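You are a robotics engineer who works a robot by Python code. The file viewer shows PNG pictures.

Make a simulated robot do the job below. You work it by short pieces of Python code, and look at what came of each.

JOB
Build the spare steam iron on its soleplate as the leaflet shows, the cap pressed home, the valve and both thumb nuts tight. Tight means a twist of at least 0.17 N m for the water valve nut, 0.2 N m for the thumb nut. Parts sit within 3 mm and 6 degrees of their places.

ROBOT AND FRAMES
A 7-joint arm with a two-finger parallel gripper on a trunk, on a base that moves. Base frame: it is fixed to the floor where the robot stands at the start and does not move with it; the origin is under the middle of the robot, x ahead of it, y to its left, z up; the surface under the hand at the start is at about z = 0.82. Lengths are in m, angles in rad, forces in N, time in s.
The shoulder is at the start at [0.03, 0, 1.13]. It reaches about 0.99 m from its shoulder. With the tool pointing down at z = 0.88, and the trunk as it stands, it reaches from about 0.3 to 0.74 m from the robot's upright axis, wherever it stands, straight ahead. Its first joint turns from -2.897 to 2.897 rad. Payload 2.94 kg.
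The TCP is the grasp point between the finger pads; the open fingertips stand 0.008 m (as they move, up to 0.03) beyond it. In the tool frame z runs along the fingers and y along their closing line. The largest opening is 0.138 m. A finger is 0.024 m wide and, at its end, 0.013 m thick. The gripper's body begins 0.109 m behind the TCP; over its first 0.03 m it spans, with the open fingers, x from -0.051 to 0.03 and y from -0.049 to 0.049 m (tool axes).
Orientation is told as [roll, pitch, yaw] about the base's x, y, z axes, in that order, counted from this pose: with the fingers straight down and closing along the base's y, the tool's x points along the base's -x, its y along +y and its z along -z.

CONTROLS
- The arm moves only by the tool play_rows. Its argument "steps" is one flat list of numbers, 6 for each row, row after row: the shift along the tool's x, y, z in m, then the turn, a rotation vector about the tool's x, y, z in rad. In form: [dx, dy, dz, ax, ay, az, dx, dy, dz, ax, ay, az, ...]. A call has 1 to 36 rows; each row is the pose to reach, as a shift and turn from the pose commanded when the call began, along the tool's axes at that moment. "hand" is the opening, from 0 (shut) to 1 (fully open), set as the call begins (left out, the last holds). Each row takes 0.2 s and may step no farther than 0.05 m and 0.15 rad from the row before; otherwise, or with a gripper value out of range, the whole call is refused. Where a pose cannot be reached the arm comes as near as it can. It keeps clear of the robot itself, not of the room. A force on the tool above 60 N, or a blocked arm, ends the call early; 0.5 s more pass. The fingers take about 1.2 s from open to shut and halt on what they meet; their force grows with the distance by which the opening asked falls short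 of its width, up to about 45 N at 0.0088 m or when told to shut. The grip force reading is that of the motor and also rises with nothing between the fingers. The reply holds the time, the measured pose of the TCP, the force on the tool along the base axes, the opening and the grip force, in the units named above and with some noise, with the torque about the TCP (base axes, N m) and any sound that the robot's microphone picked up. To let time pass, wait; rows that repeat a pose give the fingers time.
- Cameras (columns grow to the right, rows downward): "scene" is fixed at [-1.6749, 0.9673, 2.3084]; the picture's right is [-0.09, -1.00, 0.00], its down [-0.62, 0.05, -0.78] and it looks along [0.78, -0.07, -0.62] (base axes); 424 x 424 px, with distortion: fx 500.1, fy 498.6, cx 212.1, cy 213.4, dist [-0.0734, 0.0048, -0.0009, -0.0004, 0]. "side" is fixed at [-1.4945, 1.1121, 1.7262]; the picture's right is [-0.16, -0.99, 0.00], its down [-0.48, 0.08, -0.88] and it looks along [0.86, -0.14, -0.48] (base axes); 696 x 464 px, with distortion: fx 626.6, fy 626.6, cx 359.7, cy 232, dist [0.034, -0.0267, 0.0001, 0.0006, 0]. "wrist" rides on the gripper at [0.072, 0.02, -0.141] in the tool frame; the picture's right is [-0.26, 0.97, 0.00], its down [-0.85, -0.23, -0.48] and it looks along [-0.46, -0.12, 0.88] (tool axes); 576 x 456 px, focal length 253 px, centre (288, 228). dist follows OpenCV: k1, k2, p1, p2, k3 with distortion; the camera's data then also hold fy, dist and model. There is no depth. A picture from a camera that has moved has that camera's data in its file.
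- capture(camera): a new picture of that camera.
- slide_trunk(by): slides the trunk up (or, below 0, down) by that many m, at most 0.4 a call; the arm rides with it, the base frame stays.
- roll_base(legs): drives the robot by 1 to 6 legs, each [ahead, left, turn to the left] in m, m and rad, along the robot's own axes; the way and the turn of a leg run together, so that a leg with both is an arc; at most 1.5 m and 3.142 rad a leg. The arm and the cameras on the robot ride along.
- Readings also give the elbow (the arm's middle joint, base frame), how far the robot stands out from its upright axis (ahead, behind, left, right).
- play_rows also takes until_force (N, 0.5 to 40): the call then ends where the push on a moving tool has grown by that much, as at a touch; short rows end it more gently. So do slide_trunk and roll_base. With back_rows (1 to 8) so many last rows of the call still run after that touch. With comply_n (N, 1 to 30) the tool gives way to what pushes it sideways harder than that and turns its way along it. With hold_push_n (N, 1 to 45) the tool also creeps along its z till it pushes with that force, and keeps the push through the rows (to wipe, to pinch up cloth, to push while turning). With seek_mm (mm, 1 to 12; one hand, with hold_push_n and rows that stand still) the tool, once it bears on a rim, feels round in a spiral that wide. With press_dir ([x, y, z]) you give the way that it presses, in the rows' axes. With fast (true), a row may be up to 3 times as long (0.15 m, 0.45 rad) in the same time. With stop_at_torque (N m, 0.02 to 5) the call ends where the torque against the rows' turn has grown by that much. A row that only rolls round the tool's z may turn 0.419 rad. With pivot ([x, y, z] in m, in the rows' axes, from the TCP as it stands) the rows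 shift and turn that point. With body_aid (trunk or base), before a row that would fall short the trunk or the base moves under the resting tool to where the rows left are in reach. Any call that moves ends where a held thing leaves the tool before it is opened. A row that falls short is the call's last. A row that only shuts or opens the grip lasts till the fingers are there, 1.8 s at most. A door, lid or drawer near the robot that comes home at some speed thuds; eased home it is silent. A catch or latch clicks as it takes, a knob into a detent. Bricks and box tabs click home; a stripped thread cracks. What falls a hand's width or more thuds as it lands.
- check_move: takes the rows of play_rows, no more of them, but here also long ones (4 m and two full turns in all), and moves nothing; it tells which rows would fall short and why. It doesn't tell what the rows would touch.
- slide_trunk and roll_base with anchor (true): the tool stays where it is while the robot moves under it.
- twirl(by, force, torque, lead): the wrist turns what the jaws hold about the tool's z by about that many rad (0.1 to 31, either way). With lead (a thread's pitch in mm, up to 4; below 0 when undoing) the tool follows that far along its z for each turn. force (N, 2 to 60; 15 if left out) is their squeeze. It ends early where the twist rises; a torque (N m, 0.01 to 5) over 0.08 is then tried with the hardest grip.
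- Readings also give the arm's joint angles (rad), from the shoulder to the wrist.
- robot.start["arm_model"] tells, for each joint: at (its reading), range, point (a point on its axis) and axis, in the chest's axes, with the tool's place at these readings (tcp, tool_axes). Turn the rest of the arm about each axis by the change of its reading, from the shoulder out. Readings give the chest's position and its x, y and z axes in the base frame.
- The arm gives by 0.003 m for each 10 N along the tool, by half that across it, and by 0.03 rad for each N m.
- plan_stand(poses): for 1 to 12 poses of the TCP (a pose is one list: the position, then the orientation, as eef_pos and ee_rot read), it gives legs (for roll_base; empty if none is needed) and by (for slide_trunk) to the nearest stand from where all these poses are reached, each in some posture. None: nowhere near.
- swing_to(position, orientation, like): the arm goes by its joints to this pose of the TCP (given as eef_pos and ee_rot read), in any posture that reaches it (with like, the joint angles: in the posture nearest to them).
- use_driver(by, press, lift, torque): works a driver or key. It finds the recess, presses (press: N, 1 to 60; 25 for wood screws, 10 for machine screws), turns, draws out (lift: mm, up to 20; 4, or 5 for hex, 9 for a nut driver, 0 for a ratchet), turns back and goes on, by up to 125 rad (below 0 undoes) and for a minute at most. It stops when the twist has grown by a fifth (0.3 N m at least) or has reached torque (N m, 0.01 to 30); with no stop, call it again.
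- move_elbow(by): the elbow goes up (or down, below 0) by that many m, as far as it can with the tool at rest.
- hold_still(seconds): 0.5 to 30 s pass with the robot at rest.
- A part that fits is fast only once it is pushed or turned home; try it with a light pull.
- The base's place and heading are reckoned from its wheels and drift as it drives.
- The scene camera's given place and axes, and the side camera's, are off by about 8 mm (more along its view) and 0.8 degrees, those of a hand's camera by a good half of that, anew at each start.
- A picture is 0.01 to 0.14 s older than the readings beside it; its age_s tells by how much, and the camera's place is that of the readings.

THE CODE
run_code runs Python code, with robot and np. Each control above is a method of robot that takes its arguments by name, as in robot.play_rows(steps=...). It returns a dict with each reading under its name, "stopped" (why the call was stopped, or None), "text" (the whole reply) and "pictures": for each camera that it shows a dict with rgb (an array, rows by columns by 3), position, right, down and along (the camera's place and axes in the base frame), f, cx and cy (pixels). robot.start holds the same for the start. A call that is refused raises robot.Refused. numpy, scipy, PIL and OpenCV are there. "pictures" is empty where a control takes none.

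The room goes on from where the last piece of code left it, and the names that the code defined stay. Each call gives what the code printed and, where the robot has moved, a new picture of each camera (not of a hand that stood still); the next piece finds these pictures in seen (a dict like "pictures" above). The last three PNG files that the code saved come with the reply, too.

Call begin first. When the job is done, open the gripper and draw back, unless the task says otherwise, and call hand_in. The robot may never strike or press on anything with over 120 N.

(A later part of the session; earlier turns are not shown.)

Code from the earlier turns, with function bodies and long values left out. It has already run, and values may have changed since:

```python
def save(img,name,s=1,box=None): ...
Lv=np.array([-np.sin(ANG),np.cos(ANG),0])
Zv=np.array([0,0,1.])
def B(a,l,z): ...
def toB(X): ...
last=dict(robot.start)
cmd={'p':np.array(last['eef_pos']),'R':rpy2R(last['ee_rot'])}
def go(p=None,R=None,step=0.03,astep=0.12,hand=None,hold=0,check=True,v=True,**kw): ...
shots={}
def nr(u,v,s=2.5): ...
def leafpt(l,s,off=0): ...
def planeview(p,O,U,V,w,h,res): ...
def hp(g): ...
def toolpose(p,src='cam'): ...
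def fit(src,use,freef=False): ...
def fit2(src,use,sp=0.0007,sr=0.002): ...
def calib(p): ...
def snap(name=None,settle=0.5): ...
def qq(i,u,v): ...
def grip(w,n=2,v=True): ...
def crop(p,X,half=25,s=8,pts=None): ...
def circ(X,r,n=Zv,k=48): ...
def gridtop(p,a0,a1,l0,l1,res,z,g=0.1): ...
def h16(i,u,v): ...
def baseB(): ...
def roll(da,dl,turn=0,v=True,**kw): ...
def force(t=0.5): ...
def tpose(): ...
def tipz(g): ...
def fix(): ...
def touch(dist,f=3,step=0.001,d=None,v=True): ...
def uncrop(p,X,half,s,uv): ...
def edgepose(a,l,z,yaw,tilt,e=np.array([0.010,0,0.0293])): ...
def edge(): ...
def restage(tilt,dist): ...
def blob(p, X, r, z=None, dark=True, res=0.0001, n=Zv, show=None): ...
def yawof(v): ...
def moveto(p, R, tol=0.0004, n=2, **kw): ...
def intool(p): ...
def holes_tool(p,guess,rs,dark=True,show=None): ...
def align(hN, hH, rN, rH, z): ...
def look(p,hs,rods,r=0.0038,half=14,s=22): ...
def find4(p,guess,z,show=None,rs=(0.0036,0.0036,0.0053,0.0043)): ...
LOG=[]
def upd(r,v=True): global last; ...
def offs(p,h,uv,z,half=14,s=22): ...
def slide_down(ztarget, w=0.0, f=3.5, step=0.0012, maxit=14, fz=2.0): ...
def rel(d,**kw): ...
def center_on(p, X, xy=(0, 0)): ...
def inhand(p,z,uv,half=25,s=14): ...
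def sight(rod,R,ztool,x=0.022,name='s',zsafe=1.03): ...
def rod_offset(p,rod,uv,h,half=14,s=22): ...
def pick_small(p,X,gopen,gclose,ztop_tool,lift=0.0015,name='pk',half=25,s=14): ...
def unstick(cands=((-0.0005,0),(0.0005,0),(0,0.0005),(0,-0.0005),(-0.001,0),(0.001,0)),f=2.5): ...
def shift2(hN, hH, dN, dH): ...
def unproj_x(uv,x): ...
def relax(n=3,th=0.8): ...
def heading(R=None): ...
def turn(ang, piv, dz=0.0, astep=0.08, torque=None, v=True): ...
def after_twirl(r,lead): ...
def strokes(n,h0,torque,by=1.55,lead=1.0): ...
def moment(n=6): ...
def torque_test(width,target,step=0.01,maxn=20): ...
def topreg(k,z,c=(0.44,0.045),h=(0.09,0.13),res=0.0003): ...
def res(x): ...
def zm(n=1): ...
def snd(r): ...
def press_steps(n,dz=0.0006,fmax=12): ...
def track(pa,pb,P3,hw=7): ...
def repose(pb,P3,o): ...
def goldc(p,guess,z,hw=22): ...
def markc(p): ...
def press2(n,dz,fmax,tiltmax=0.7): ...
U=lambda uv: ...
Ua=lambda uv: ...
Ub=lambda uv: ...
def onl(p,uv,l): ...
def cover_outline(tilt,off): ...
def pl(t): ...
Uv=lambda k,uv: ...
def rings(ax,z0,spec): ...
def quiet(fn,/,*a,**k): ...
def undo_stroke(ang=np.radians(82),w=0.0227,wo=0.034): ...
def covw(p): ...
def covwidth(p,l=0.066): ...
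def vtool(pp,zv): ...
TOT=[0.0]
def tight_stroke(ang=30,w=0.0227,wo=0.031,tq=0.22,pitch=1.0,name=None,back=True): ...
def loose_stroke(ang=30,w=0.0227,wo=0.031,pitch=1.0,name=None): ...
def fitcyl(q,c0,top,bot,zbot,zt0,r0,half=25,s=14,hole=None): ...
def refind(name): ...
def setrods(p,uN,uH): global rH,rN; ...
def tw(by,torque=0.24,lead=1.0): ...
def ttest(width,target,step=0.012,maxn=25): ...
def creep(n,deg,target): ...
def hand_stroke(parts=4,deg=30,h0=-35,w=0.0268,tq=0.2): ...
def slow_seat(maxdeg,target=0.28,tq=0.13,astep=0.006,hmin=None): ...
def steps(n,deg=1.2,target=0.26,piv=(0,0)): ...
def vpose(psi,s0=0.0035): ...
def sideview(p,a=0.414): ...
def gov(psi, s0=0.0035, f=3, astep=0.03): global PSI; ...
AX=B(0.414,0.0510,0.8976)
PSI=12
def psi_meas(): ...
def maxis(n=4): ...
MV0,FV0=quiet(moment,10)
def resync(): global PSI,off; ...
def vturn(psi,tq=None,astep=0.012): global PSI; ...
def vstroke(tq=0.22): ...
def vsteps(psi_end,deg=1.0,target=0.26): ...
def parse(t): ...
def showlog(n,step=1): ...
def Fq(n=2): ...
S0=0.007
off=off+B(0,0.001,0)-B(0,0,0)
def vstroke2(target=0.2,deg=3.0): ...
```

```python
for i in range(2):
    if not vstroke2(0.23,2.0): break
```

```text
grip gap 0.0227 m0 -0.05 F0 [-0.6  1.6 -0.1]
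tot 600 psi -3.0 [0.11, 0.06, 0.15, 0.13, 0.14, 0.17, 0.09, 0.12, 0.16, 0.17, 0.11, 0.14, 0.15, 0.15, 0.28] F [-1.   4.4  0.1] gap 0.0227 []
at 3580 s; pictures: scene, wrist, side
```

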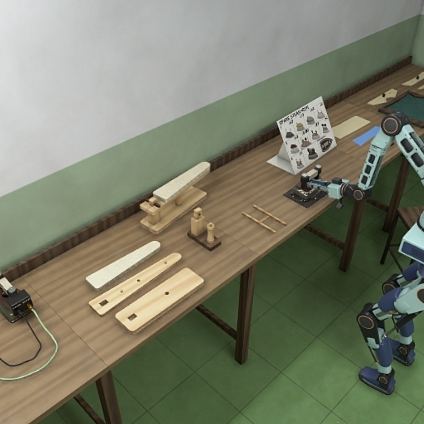

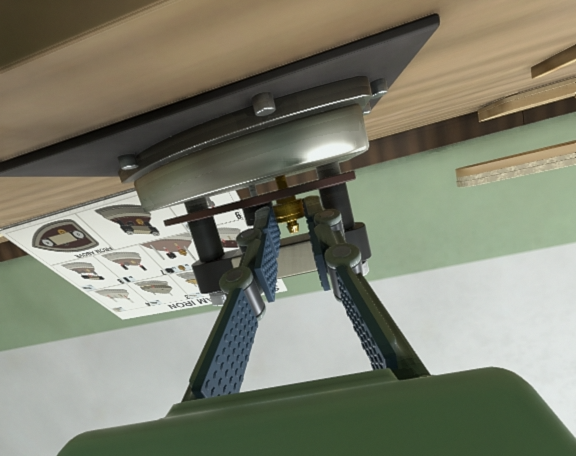

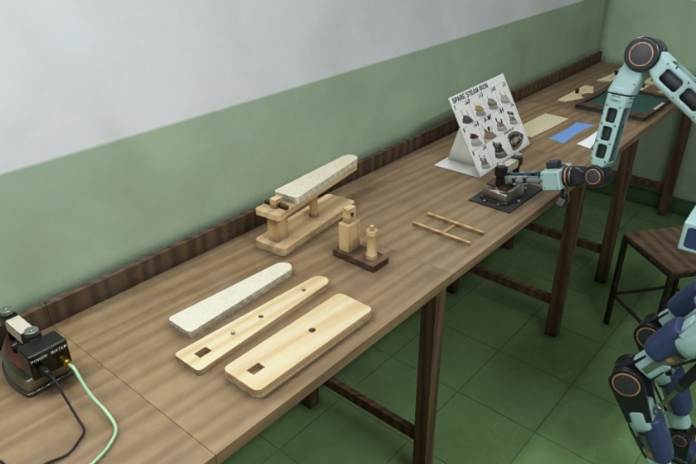

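```python
showlog(10); print(maxis(6))
quiet(grip,0.0295,n=2); print('open',Fq()); gov(18,S0,astep=0.06); print('open',Fq())
quiet(grip,0.0105,n=3); g=last['finger_gap']; m0_,F0=maxis(4); print('grip gap',g,'m0 %.2f'%m0_,'F0',toB(F0).round(1))
vsteps(8,deg=0.6,target=0.24)
print(maxis(6))
```

```text
3575.2 [0.3915 0.0504 0.9052] hz 36.4 F [1.5 2.4 0.3] M [0.03 0.   0.19] m 0.12 0.0227
3575.7 [0.3915 0.0504 0.9052] hz 36.4 F [1.7 2.2 0.1] M [0.03 0.03 0.24] m 0.18 0.0227
3576.5 [0.3919 0.0505 0.9052] hz 35.0 F [-2.4  2.1 -0.5] M [-0.02 -0.01  0.38] m 0.31 0.0227
3577.0 [0.3918 0.0506 0.9052] hz 34.7 F [-0.9  3.9 -0.2] M [0.   0.   0.43] m 0.33 0.0227
3577.5 [0.3918 0.0506 0.9052] hz 34.7 F [-1.   4.3  0.1] M [-0.03  0.01  0.39] m 0.28 0.0227
3578.0 [0.3918 0.0506 0.9052] hz 34.8 F [-1.1  4.   0.2] M [-0.04  0.02  0.44] m 0.33 0.0227
3578.5 [0.3918 0.0506 0.9052] hz 34.7 F [-0.7  4.4 -0.1] M [0.02 0.03 0.38] m 0.27 0.0227
3579.0 [0.3918 0.0506 0.9052] hz 34.7 F [-1.1  4.6  0.1] M [-0.01  0.04  0.35] m 0.23 0.0227
3579.5 [0.3918 0.0506 0.9052] hz 34.7 F [-1.1  4.4  0.2] M [0.01 0.05 0.39] m 0.27 0.0227
3580.0 [0.3918 0.0506 0.9052] hz 34.7 F [-0.9  4.5  0.1] M [ 0.01 -0.01  0.37] m 0.25 0.0227
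(np.float64(0.23838884946021055), array([-3.6417,  2.7117,  0.015 ]))
open (array([0.2, 0. , 0. ]), array([ 0.  , -0.01, -0.02]))
open (array([-0.1, -0.2,  0. ]), array([-0.04,  0.01, -0.03]))
grip gap 0.0228 m0 -0.08 F0 [-0.3  2.9 -0.1]
tot 610 psi 8.0 [0.06, 0.08, 0.1, 0.1, 0.09, 0.1, 0.11, 0.13, 0.14, 0.14, 0.16, 0.18, 0.17, 0.24, 0.19, 0.18, 0.23] F [ 1.3  3.4 -0. ] gap 0.0228 []
(np.float64(0.17719462438501496), array([-1.155,  3.53 ,  0.03 ]))
at 3633 s; pictures: scene, wrist, side
```

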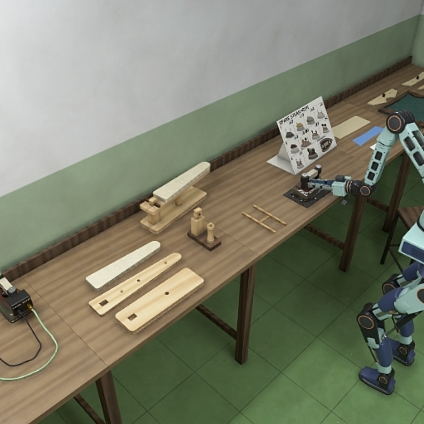

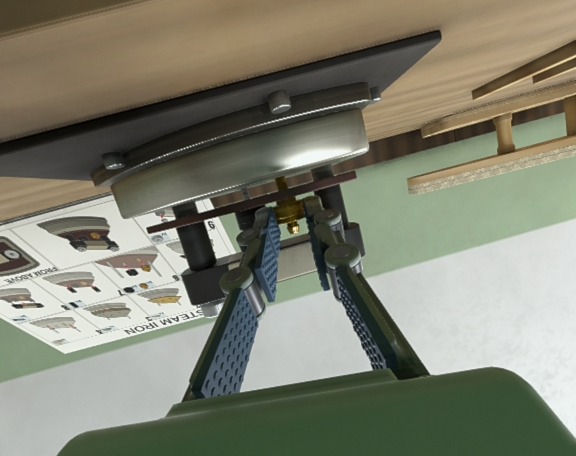

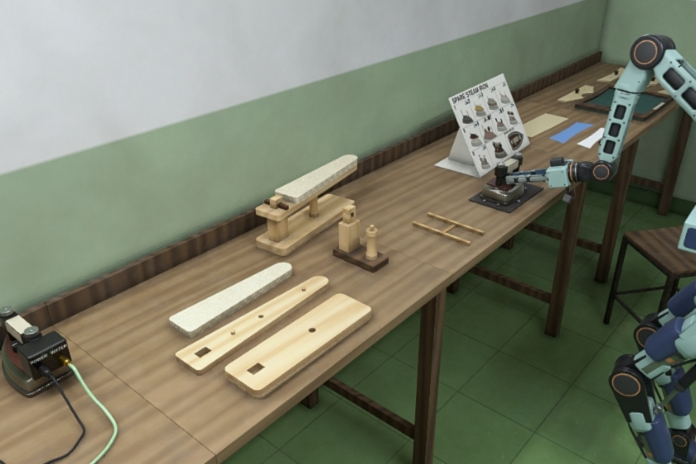

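```python
vsteps(1,deg=0.6,target=0.30)
print(maxis(6)); showlog(30,3)
```

```text
tot 617 psi 1.0 [0.15, 0.17, 0.16, 0.19, 0.23, 0.18, 0.16, 0.19, 0.2, 0.22, 0.23, 0.25] F [-0.7  3.6 -0.2] gap 0.0228 []
(np.float64(0.1661367376720087), array([-2.96  ,  2.4617, -0.1017]))
3669.7 [0.3924 0.0497 0.9041] hz 39.9 F [0.2 3.9 0.5] M [0.   0.   0.36] m 0.26 0.0228
3671.2 [0.3925 0.0497 0.9041] hz 39.9 F [ 0.9  4.5 -0.1] M [-0.01  0.    0.34] m 0.23 0.0228
3672.7 [0.3925 0.0497 0.9041] hz 39.8 F [1.2 4.1 0.1] M [-0.01 -0.03  0.34] m 0.24 0.0228
3674.2 [0.3914 0.049  0.9044] hz 39.1 F [-0.2  3.8  0.4] M [-0.09  0.    0.36] m 0.26 0.0228
3675.7 [0.3914 0.049  0.9044] hz 39.0 F [-0.9  3.7  0. ] M [-0.13 -0.02  0.34] m 0.24 0.0228
3677.2 [0.3914 0.049  0.9044] hz 39.0 F [-0.8  3.9  0.2] M [-0.14 -0.05  0.3 ] m 0.19 0.0228
3678.6 [0.3914 0.0491 0.9045] hz 38.9 F [-0.5  3.6 -0.1] M [-0.05  0.    0.35] m 0.25 0.0228
3680.1 [0.3914 0.0491 0.9045] hz 38.8 F [-0.5  3.7 -0.4] M [-0.1  -0.02  0.38] m 0.28 0.0228
3681.6 [0.3915 0.0492 0.9045] hz 38.6 F [-0.4  3.7  0. ] M [-0.12 -0.05  0.25] m 0.15 0.0228
3683.2 [0.3915 0.0492 0.9045] hz 38.6 F [-0.8  4.  -0.1] M [-0.13 -0.05  0.23] m 0.12 0.0228
at 3684 s; pictures: scene, wrist, side
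```

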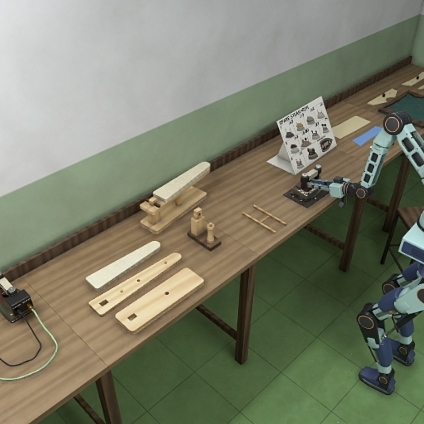

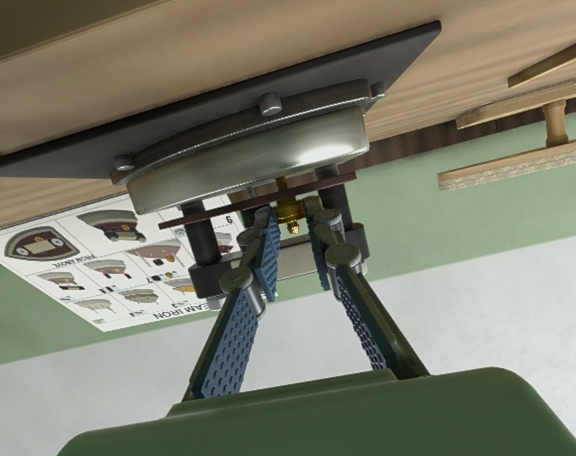

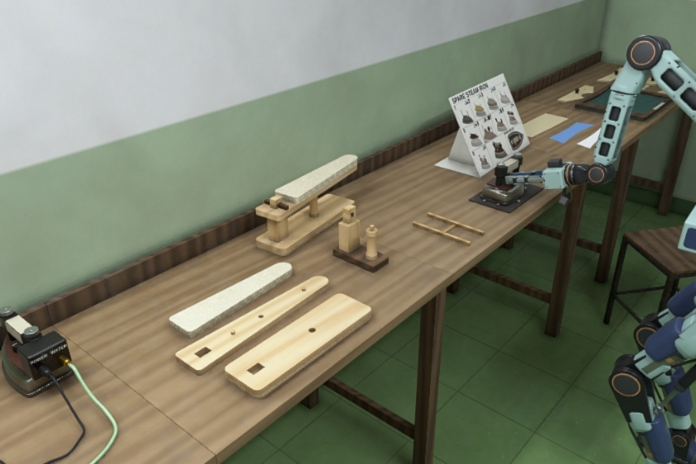

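```python
quiet(grip,0.0295,n=2); gov(26,S0,astep=0.06); print('open',Fq())
quiet(grip,0.0105,n=3); g=last['finger_gap']; m0_,F0=maxis(4); print('grip gap',g,'m0 %.2f'%m0_,'F0',toB(F0).round(1))
def vsteps(psi_end,deg=1.0,target=0.26):
    out=[]
    while PSI>psi_end+0.01:
        r=vturn(max(psi_end,PSI-deg)); s=[x[:60] for x in snd(r) if 'stops so far' not in x]; m,F=maxis(2)
        if m>target-0.04: m,F=maxis(4)
        out.append(round(float(m),2))
        if m>=target or s: break
    print('tot %.0f psi %.1f'%(TOT[0],PSI),out,'F',toB(F).round(1),'gap',last['finger_gap'],s); return m
vsteps(0,deg=1.0,target=0.33)
```

```text
open (array([-0.2, -0. , -0.1]), array([ 0.01, -0.01, -0.02]))
grip gap 0.0228 m0 -0.05 F0 [-1.2  3.1  0.1]
tot 643 psi 0.0 [0.03, 0.01, -0.01, -0.01, 0.06, 0.04, 0.07, 0.08, 0.1, 0.1, 0.11, 0.15, 0.13, 0.13, 0.2, 0.26, 0.24, 0.15, 0.28, 0.2, 0.19, 0.24, 0.28, 0.23, 0.26, 0.27] F [0.6 5.8 0. ] gap 0.0228 []
at 3736 s; pictures: scene, wrist, side
```

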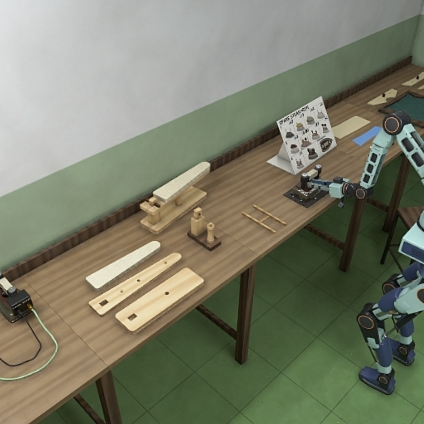

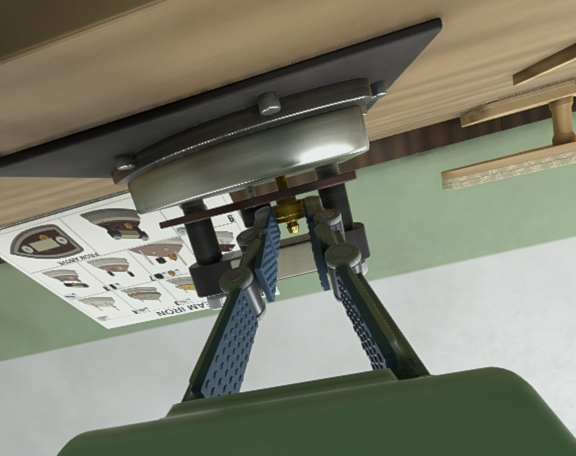

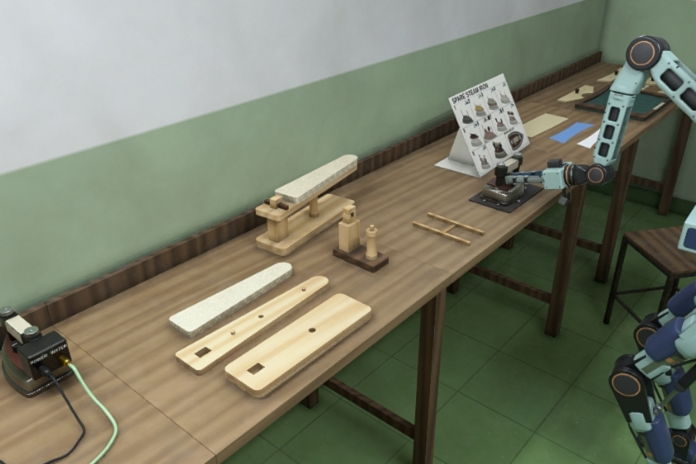

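```python
showlog(24,2)
print(maxis(6))
vsteps(-4,deg=0.8,target=0.36)
showlog(16,2)
p=snap('v647'); save(sideview(p),'a.png')
```

```text
3724.3 [0.3921 0.0474 0.9047] hz 43.4 F [-0.5  3.5  0.2] M [-0.03  0.04  0.28] m 0.18 0.0228
3725.4 [0.3927 0.0481 0.9041] hz 42.2 F [ 0.5  3.5 -1.2] M [0.   0.06 0.26] m 0.17 0.0228
3726.4 [0.3927 0.0481 0.9041] hz 42.3 F [-0.2  3.8  0.2] M [0.01 0.05 0.27] m 0.17 0.0228
3727.5 [0.3927 0.0484 0.9041] hz 41.6 F [-0.4  3.5  0. ] M [0.01 0.03 0.32] m 0.23 0.0228
3728.5 [0.3927 0.0488 0.9041] hz 40.6 F [0.8 4.2 0.7] M [0.02 0.03 0.38] m 0.28 0.0228
3729.5 [0.3927 0.0488 0.9041] hz 40.7 F [1.2 4.  0.1] M [ 0.01 -0.01  0.36] m 0.26 0.0228
3730.4 [0.3911 0.0495 0.9047] hz 39.8 F [ 0.8  4.2 -0.2] M [-0.04  0.03  0.34] m 0.23 0.0228
3731.7 [0.391  0.05   0.9047] hz 38.6 F [ 0.   3.1 -0.1] M [0.02 0.06 0.4 ] m 0.31 0.0228
3732.7 [0.391  0.05   0.9047] hz 38.5 F [-0.   3.2  0. ] M [-0.04  0.07  0.39] m 0.30 0.0228
3733.7 [0.391  0.05   0.9047] hz 38.5 F [ 0.1  3.3 -0.2] M [-0.06  0.03  0.34] m 0.25 0.0228
3734.7 [0.3911 0.05   0.9047] hz 38.7 F [-0.3  3.8 -0.2] M [-0.07  0.04  0.37] m 0.27 0.0228
3735.8 [0.3923 0.0487 0.9049] hz 37.8 F [0.8 5.7 0.1] M [-0.15 -0.01  0.42] m 0.28 0.0228
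(np.float64(0.23425088442247358), array([-3.32  ,  4.955 , -0.1167]))
tot 647 psi -4.0 [0.34, 0.31, 0.32, 0.29, 0.33] F [-2.5  3.8  0.2] gap 0.0228 []
3747.7 [0.3924 0.0507 0.9049] hz 35.6 F [ 0.3  2.5 -0.1] M [-0.14 -0.03  0.43] m 0.36 0.0228
3748.7 [0.3924 0.0507 0.9049] hz 35.5 F [-0.4  2.7 -0.2] M [-0.13 -0.04  0.42] m 0.35 0.0228
3749.7 [0.3924 0.0507 0.9049] hz 35.5 F [-0.4  2.5 -0.5] M [-0.13 -0.06  0.38] m 0.31 0.0228
3750.8 [0.3923 0.0511 0.905 ] hz 34.5 F [-2.6  2.7  0.5] M [0.03 0.02 0.42] m 0.34 0.0228
3751.8 [0.3923 0.0511 0.905 ] hz 34.6 F [-1.6  2.8  0.2] M [0.   0.02 0.39] m 0.31 0.0228
3752.8 [0.3914 0.0506 0.9042] hz 33.9 F [-2.6  3.8  0.3] M [-0.08  0.02  0.48] m 0.38 0.0228
3753.8 [0.3914 0.0506 0.9042] hz 33.9 F [-3.2  3.5 -0.2] M [-0.07  0.    0.43] m 0.33 0.0228
3754.8 [0.3914 0.0506 0.9042] hz 33.8 F [-1.7  3.8  0.5] M [-0.13  0.    0.42] m 0.32 0.0228
   ! 3755.8 stops so far: 2
at 3756 s; pictures: scene, wrist, side, a.png
```

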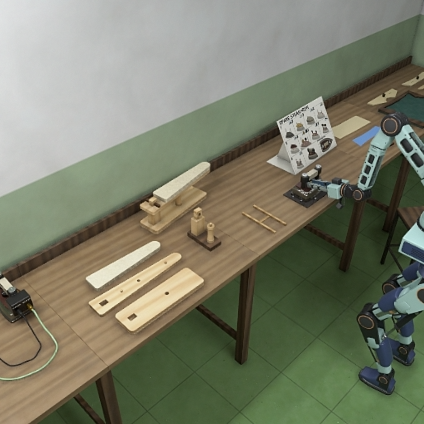

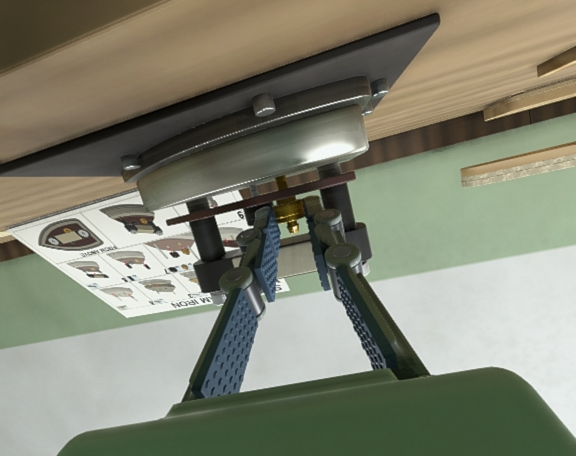

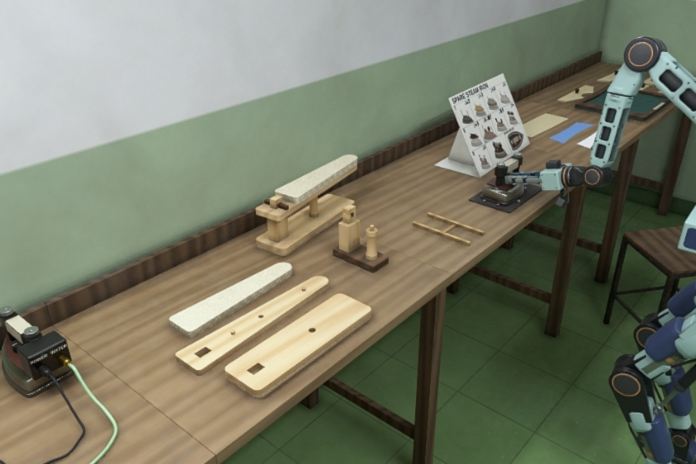

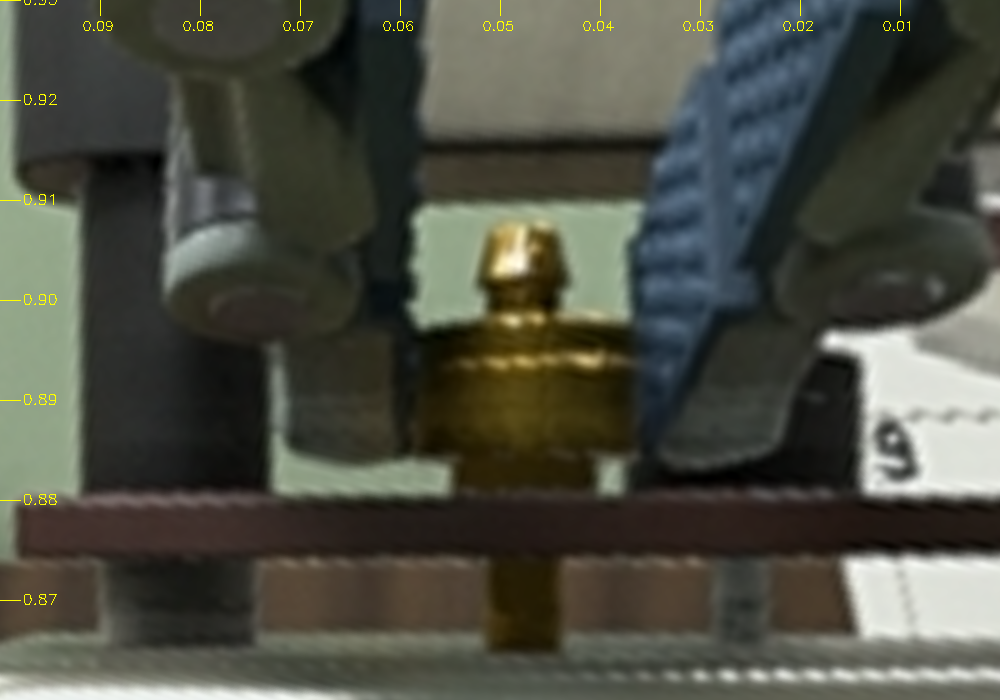

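```python
print('%.2f'%maxis(6)[0])
out=[]
for k in range(5):
    vturn(PSI+0.6); m,F=maxis(3); e=last['ee_rot']; out.append((round(PSI,1),round(float(np.degrees(e[2]+0.95*e[0])),1),round(float(m),2)))
    if m<-0.05: break
print(out)
```

```text
0.27
[(-3.4, 33.7, 0.16), (-2.8, 34.3, 0.01), (-2.2, 34.8, -0.01), (-1.6, 35.5, -0.02), (-1.0, 36.4, 0.05)]
at 3769 s; pictures: scene, wrist, side
```

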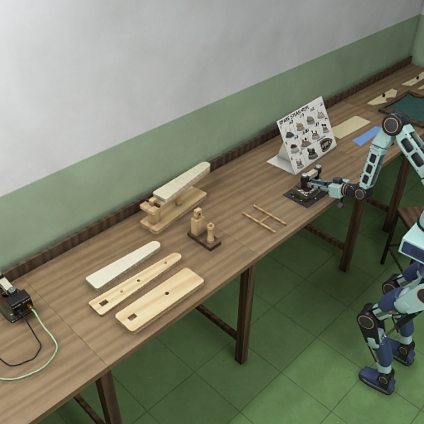

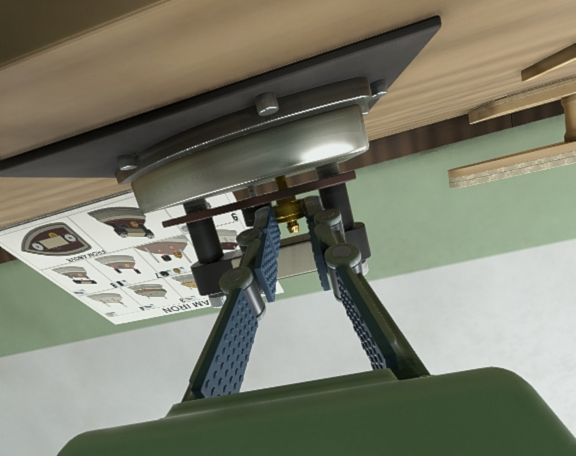

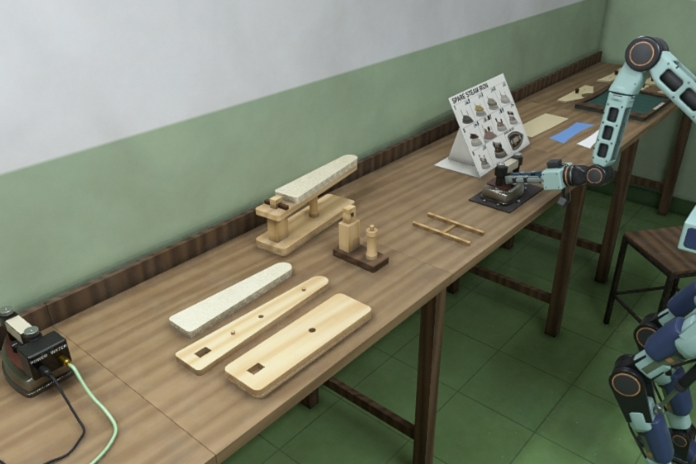

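```python
def sweep(psi_end,deg,n=2):
    out=[]; sg=np.sign(psi_end-PSI)
    while abs(psi_end-PSI)>0.01:
        r=vturn(PSI+sg*min(deg,abs(psi_end-PSI))); mv=(np.array(last['moment'])-MV0)[2]+np.cross(cmd['p']-(AX+off),np.array(last['wrist_force'])-FV0)[2]
        s=[x[:60] for x in snd(r) if 'stops so far' not in x]; m,F=maxis(n)
        out.append('%.1f:%.2f/%.2f'%(PSI,mv,m)+(str(s) if s else ''))
        if s or abs(m)>0.42: break
    print('gripF',last['grip_force'],'gap',last['finger_gap'],'F',toB(F-FV0).round(1),' '.join(out))
quiet(grip,0.0195,n=3); print(last['grip_force'],last['finger_gap'],'%.2f'%maxis(4)[0])
sweep(-4,0.75,3)
```

```text
15.7 0.0228 0.09
gripF 16.5 gap 0.0228 F [-2.6  4.  -0.2] -1.7:0.09/0.09 -2.5:0.09/0.07 -3.2:0.16/0.09 -4.0:0.11/0.10
at 3780 s; pictures: scene, wrist, side
```

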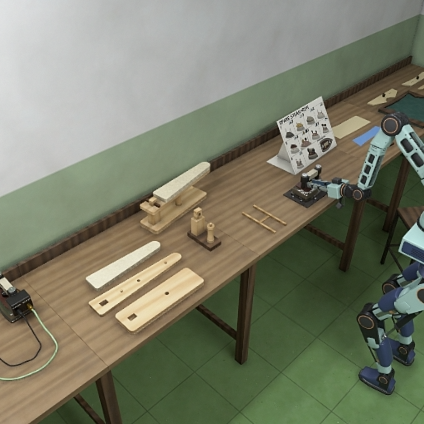

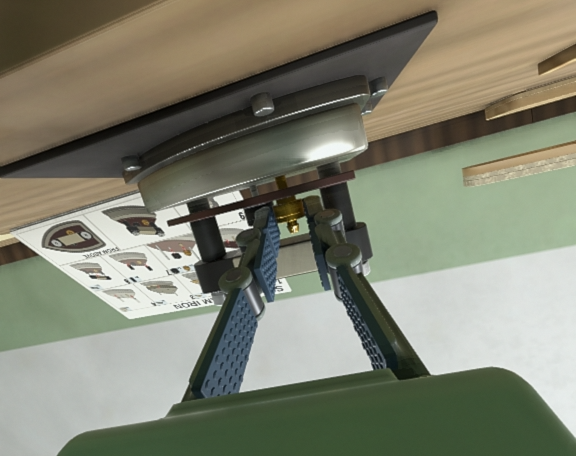

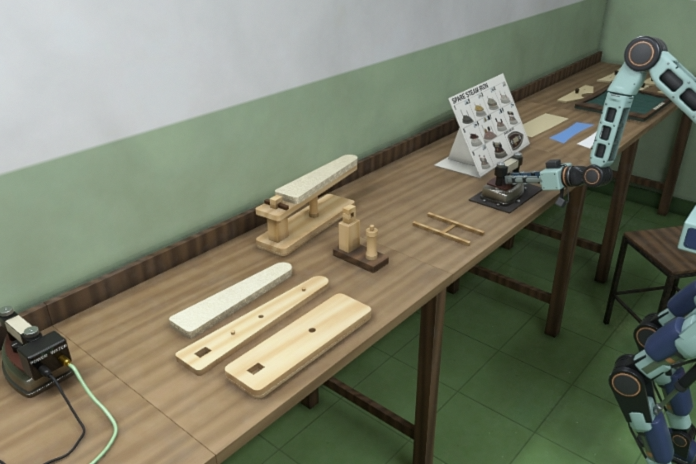

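```python
def feel(psis,ask=0.0218):
    out=[]
    for psi in psis:
        quiet(grip,0.0295,n=2); gov(psi,S0,astep=0.06); quiet(grip,ask,n=3); g=last['finger_gap']; gf=last['grip_force']; m,F=maxis(2)
        out.append('%g: gap %.4f/%.4f gf %.1f m %.2f Fl %.1f'%(psi,g,last['finger_gap'],gf,m,toB(F-FV0)[1]))
    quiet(grip,0.0295,n=2); print('\n'.join(out))
feel([-3,2,7,12,17,22,27])
```

```text
-3: gap 0.0226/0.0226 gf 5.1 m -0.02 Fl 2.5
2: gap 0.0227/0.0227 gf 4.4 m 0.00 Fl 2.9
7: gap 0.0231/0.0231 gf 4.7 m -0.02 Fl 2.5
12: gap 0.0224/0.0224 gf 5.2 m -0.03 Fl 0.5
17: gap 0.0230/0.0230 gf 4.5 m -0.00 Fl 1.0
22: gap 0.0226/0.0226 gf 4.8 m 0.00 Fl 0.2
27: gap 0.0226/0.0226 gf 5.5 m -0.04 Fl 1.8
at 3806 s; pictures: scene, wrist, side
```

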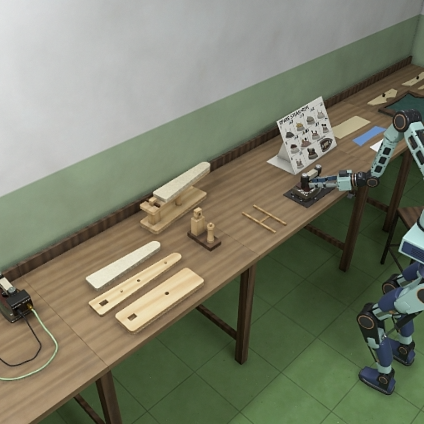

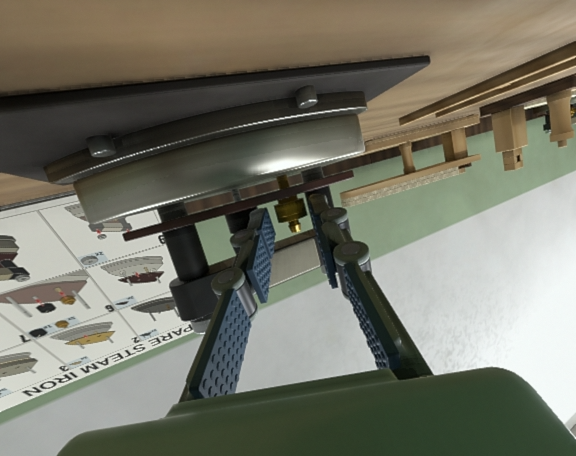

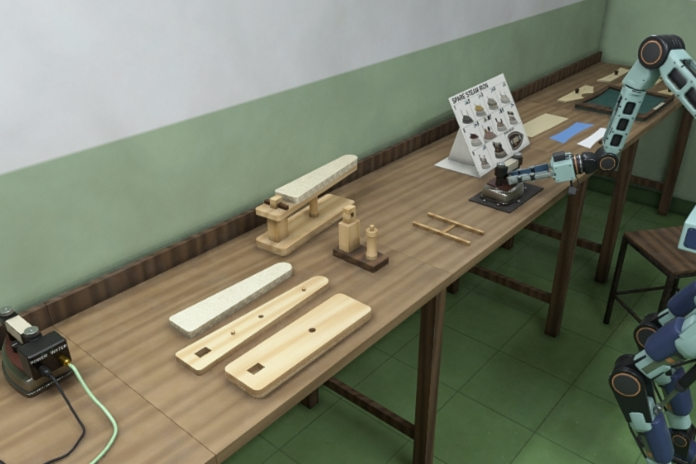

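```python
gov(26,S0); quiet(grip,0.0105,n=3); print(last['finger_gap'],'%.2f'%maxis(4)[0])
sweep(-4,1.5,3)
```

```text
0.0224 -0.06
gripF 44.9 gap 0.0224 F [-1.   2.2 -0.1] 24.5:-0.12/-0.05 23.0:0.01/0.01 21.5:0.06/0.05 20.0:0.08/0.10 18.5:0.07/0.10 17.0:0.08/0.11 15.5:0.11/0.10 14.0:0.14/0.13 12.5:0.21/0.14 11.0:0.20/0.14 9.5:0.24/0.24 8.0:0.31/0.20 6.5:0.33/0.21 5.0:0.16/0.16 3.5:0.25/0.21 2.0:0.28/0.27 0.5:0.37/0.28 -1.0:0.36/0.32 -2.5:0.35/0.34 -4.0:0.39/0.32
at 3857 s; pictures: scene, wrist, side
```

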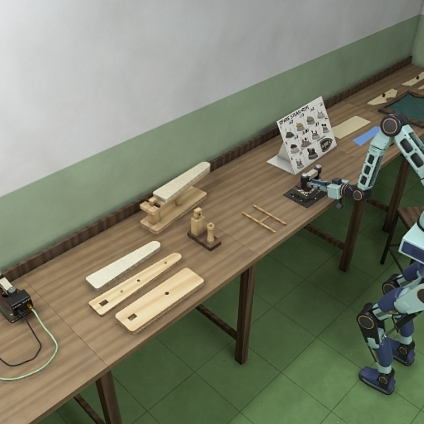

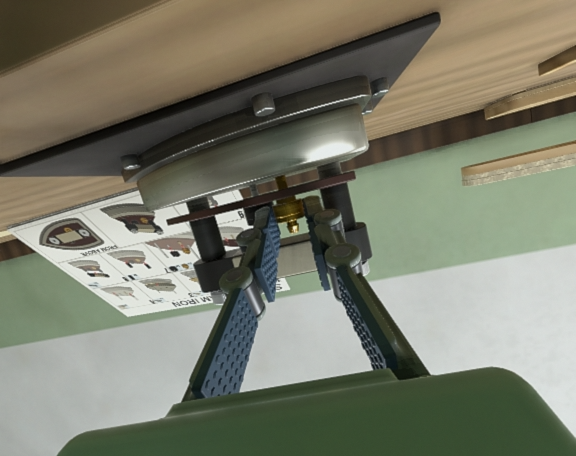

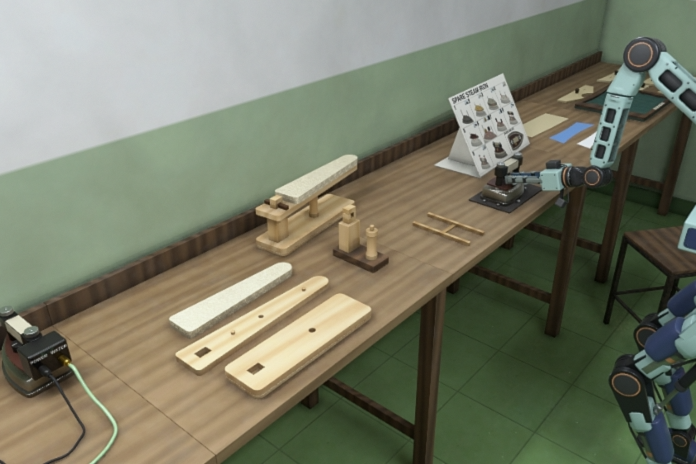

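```python
print('held %.2f'%maxis(4)[0])
quiet(grip,0.027,n=2); print('open',last['finger_gap'],Fq()); quiet(force,4.0)
quiet(grip,0.0218,n=3); print('light',last['finger_gap'],last['grip_force'],'%.2f'%maxis(3)[0])
quiet(grip,0.0105,n=3); print('full',last['finger_gap'],last['grip_force'],'%.2f'%maxis(4)[0])
sweep(-7,0.6,3)
```

```text
held 0.32
open 0.0266 (array([ 0.2, -0.1,  0.3]), array([ 0.  , -0.02, -0.03]))
light 0.0226 4.5 -0.02
full 0.0226 40.3 0.01
gripF 41.2 gap 0.0226 F [0.8 3.4 1.1] -4.6:0.25/0.27 -5.2:0.33/0.27 -5.8:0.30/0.27 -6.4:0.29/0.30 -7.0:0.37/0.33
at 3881 s; pictures: scene, wrist, side
```

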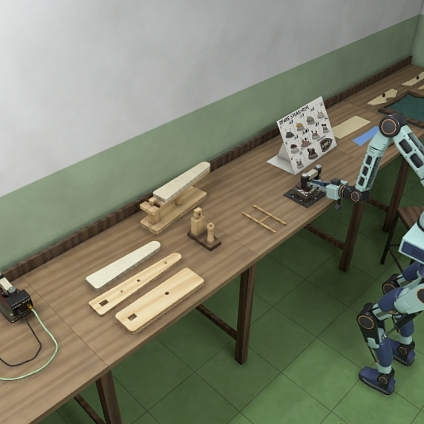

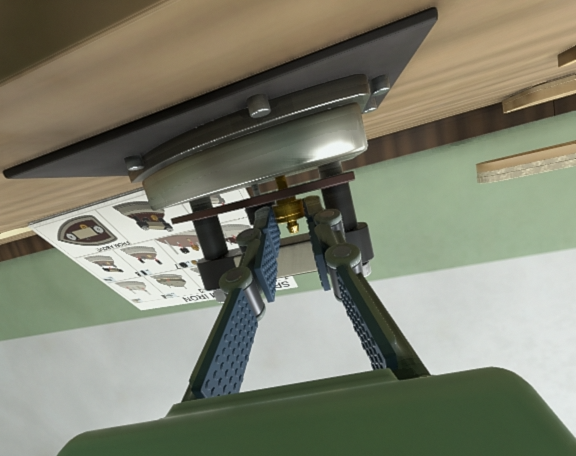

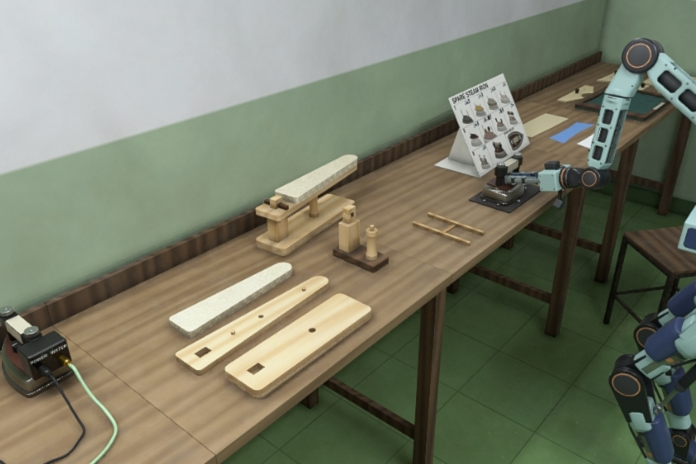

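```python
def sweep(psi_end,deg,n=2,lim=0.42,fl=8):
    out=[]; sg=np.sign(psi_end-PSI)
    while abs(psi_end-PSI)>0.01:
        r=vturn(PSI+sg*min(deg,abs(psi_end-PSI))); mv=(np.array(last['moment'])-MV0)[2]+np.cross(cmd['p']-(AX+off),np.array(last['wrist_force'])-FV0)[2]
        s=[x[:60] for x in snd(r) if 'stops so far' not in x]; m,F=maxis(n); f=toB(F-FV0)
        out.append('%.1f: %.2f/%.2f F %s gap %.4f gf %.1f'%(PSI,mv,m,f.round(1),last['finger_gap'],last['grip_force'])+(str(s) if s else ''))
        if s or abs(m)>lim or np.linalg.norm(f)>fl: break
    print('\n'.join(out))
sweep(-11,0.8,3)
```

```text
-7.8: 0.18/0.24 F [0.9 3.1 1.1] gap 0.0226 gf 40.9
-8.6: 0.27/0.25 F [0.7 2.6 1. ] gap 0.0226 gf 41.4
-9.4: 0.24/0.21 F [2.4 2.5 2.5] gap 0.0226 gf 41.9
-10.2: 0.26/0.22 F [2.5 3.  0.6] gap 0.0226 gf 41.5
-11.0: 0.25/0.19 F [ 3.2  3.2 -0. ] gap 0.0226 gf 41.7
at 3892 s; pictures: scene, wrist, side
```

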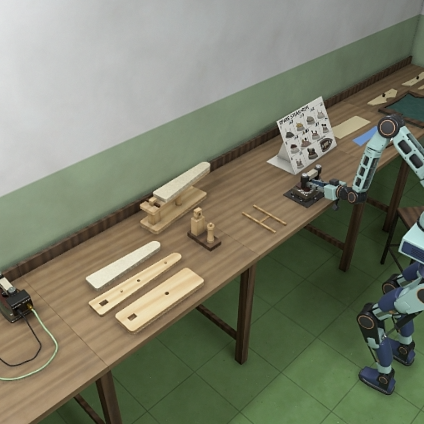

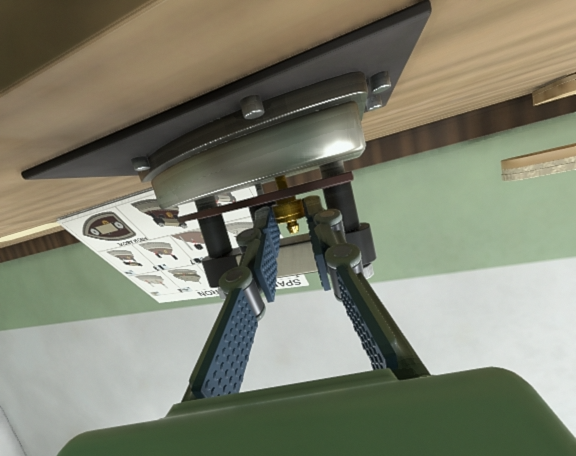

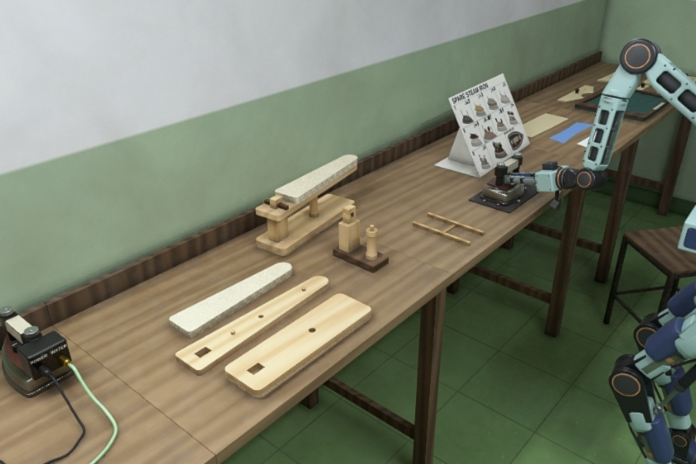

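```python
quiet(grip,0.0268,n=2); print('open',last['finger_gap'],last['grip_force'],Fq())
for ask in (0.0236,):
    quiet(grip,ask,n=3); print('ask',ask,last['finger_gap'],last['grip_force'],'%.2f'%maxis(3)[0],last['grip_force'],Fq())
quiet(grip,0.0268,n=2)
quiet(grip,0.0218,n=3); print('ask .0218',last['finger_gap'],last['grip_force'],'%.2f'%maxis(3)[0],last['grip_force'],Fq())
quiet(grip,0.0268,n=2)
```

```text
open 0.0266 0.1 (array([-0.1,  0.1,  0.2]), array([-0.  , -0.03, -0.  ]))
ask 0.0236 0.0234 0.1 -0.03 0.1 (array([ 0.2, -0.3,  0.2]), array([ 0.  ,  0.01, -0.02]))
ask .0218 0.023 3.7 -0.00 3.4 (array([ 0.1, -0.2,  0.1]), array([-0.  ,  0.02, -0.04]))
at 3902 s; pictures: scene, wrist, side
```

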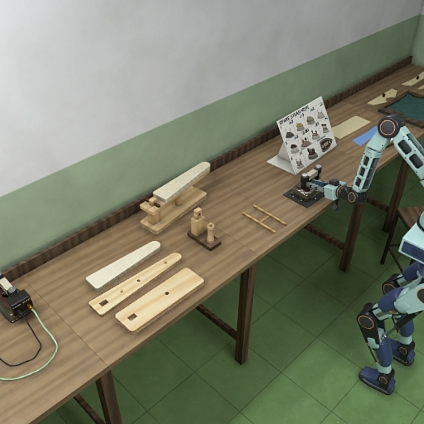

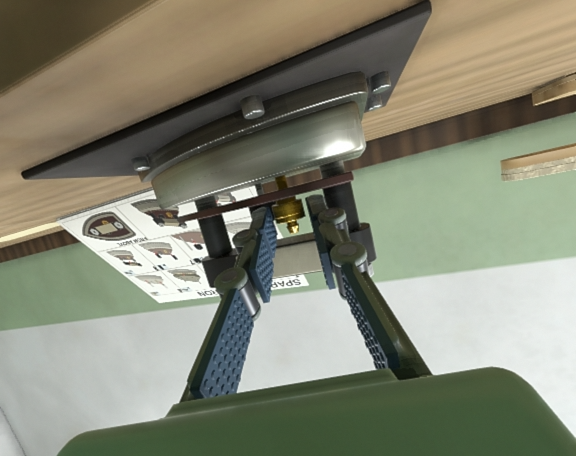

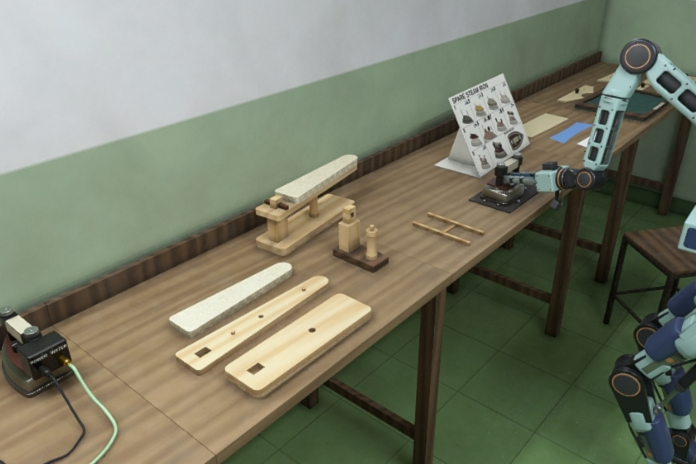

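```python
gov(-3,S0); quiet(grip,0.0295,n=2)
def refshots(tag):
    for i,psi in enumerate((6,12,18)):
        gov(psi,S0); quiet(snap,'%s_%d'%(tag,i))
refshots('rA')
def vheight(p):
    res=0.00005
    im,_=planeview(p,B(0.414,0.075,0.915),-Lv,-Zv,0.055,0.055,res); return im
save(np.hstack([vheight(shots['rA_%d'%i]) for i in range(3)])[::2,::2],'a.png')
```

```text
at 3910 s; pictures: scene, wrist, side, a.png
```

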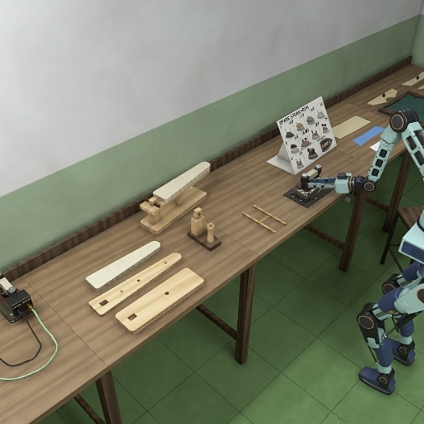

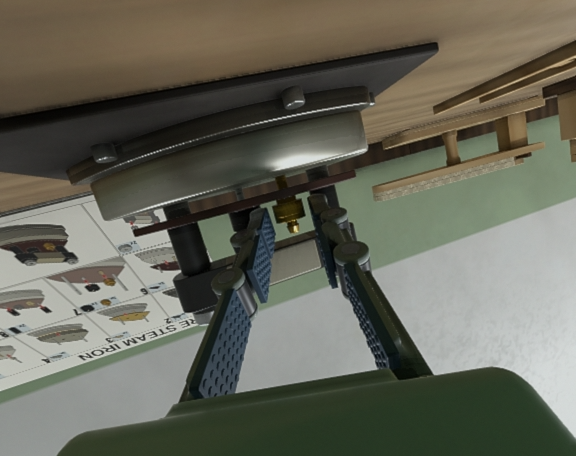

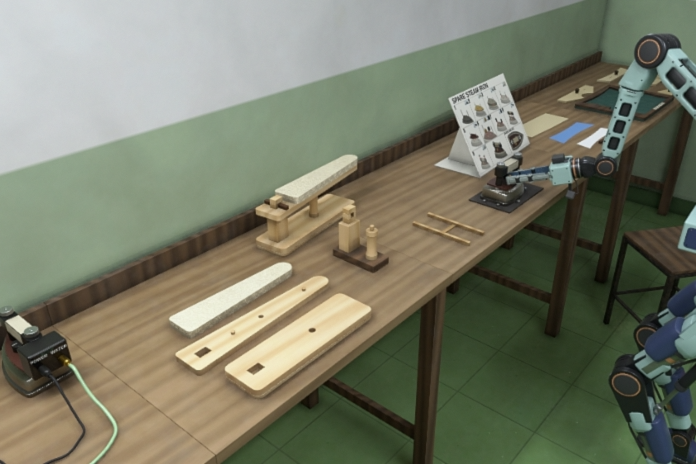

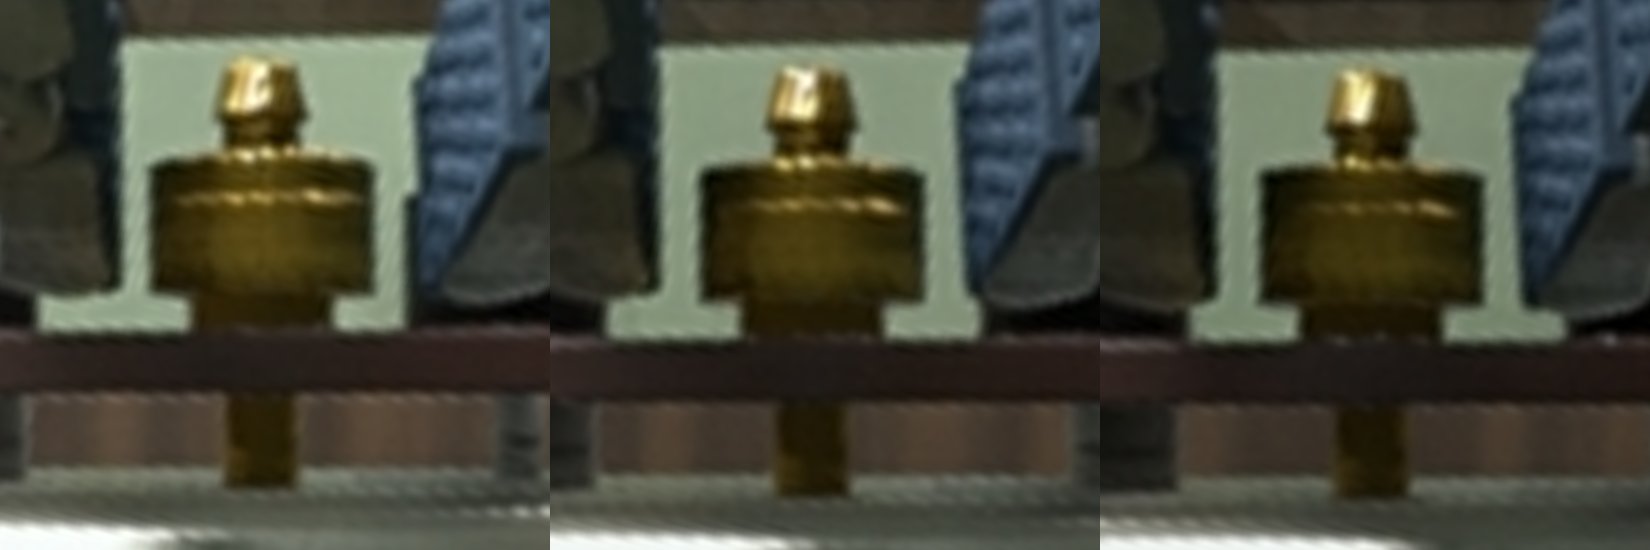

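```python
from scipy.ndimage import gaussian_filter1d
def vmeas(p,show=False):
    res=0.00005; c=B(0.414,0.048,0.915); d=c-np.array(p['position']); d[2]=0; d/=np.linalg.norm(d); U=np.array([d[1],-d[0],0])
    im,_=planeview(p,c-U*0.025,U,-Zv,0.05,0.058,res); f=im.astype(float)
    gold=(f[...,0]+f[...,1])/2-f[...,2]; sat=gold/(f.sum(-1)/3+10)
    prof=gaussian_filter1d(sat[850:920].mean(0),20); x0=300+np.argmax(gaussian_filter1d(prof,40)[300:700])
    w=sat[850:920].mean(0); sel=np.where(w[x0-110:x0+110]>0.5*(w[x0-30:x0+30].mean()+0.2))[0]; x0=int(x0-110+sel.mean())
    def edge(v,y0,y1,sg):
        g=sg*gaussian_filter1d(v,10,order=1); k=y0+np.argmax(g[y0:y1]); ww=np.clip(g[k-25:k+26],0,None)**2; return 0.915-res*(np.arange(k-25,k+26)@ww/ww.sum())
    blue=f[...,2]
    zbase=edge(blue[:,x0-45:x0+45].mean(1),900,1100,1)
    green=f[...,1]
    zk=np.mean([edge(blue[:,x0+a:x0+b].mean(1),520,680,1) for a,b in((-205,-165),(165,205))])
    zc=np.mean([edge(blue[:,x0+a:x0+b].mean(1),600,760,-1) for a,b in((-205,-165),(165,205))])
    zt=np.mean([edge(blue[:,x0+a:x0+b].mean(1),240,420,-1) for a,b in((-190,-110),(110,190))])
    return np.array([zt-zbase,zk-zbase,zc-zbase,zk-zc,p['position'][2]-zbase])*1000
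for k in ['w0','w1','w2','w3','w4','w5','w6','w7','w8','w9','v510','v647','rA_0','rA_1','rA_2']:
    try: print(k,vmeas(shots[k]).round(2),round(shots[k]['gap'],4),toB(np.array(shots[k]['position'])).round(3))
    except Exception as e: print(k,e)
```

```text
code227:9: RuntimeWarning: invalid value encountered in scalar divide
  g=sg*gaussian_filter1d(v,10,order=1); k=y0+np.argmax(g[y0:y1]); ww=np.clip(g[k-25:k+26],0,None)**2; return 0.915-res*(np.arange(k-25,k+26)@ww/ww.sum())
w0 [   nan  23.56    nan    nan 343.8 ] 0.038 [0.344 0.072 1.203]
w1 [ 28.94  16.9   11.49   5.42 101.77] 0.038 [0.168 0.032 0.97 ]
w2 [37.95 25.37 21.63  3.74 25.8 ] 0.0311 [0.182 0.034 0.887]
w3 [33.29 19.7  16.23  3.47  4.95] 0.0311 [0.209 0.035 0.87 ]
w4 [33.93 20.04 16.43  3.61  6.33] 0.0311 [0.227 0.037 0.871]
w5 [37.47 23.56 20.07  3.49  9.43] 0.0311 [ 0.233 -0.     0.872]
w6 [33.96 20.13 16.27  3.85  7.07] 0.0305 [0.231 0.09  0.873]
w7 [37.55 23.7  20.12  3.58  9.84] 0.0308 [ 0.236 -0.012  0.87 ]
w8 [37.23 23.43 20.13  3.31 10.12] 0.0311 [ 0.236 -0.008  0.872]
w9 [37.18 23.35 19.93  3.42 11.14] 0.0227 [0.228 0.026 0.872]
v510 [36.96 23.29 19.71  3.58 11.66] 0.0306 [ 0.237 -0.015  0.874]
v647 [32.91 19.4  15.7   3.7   7.58] 0.0228 [0.233 0.086 0.872]
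rA_0 [32.91 19.24 15.69  3.55  7.2 ] 0.03 [0.229 0.057 0.873]
rA_1 [36.96 23.36 19.71  3.65 12.29] 0.03 [0.228 0.038 0.874]
rA_2 [36.94 23.31 19.73  3.57 11.93] 0.03 [0.232 0.018 0.873]
at 3910 s; pictures: none, as the robot has not moved
```

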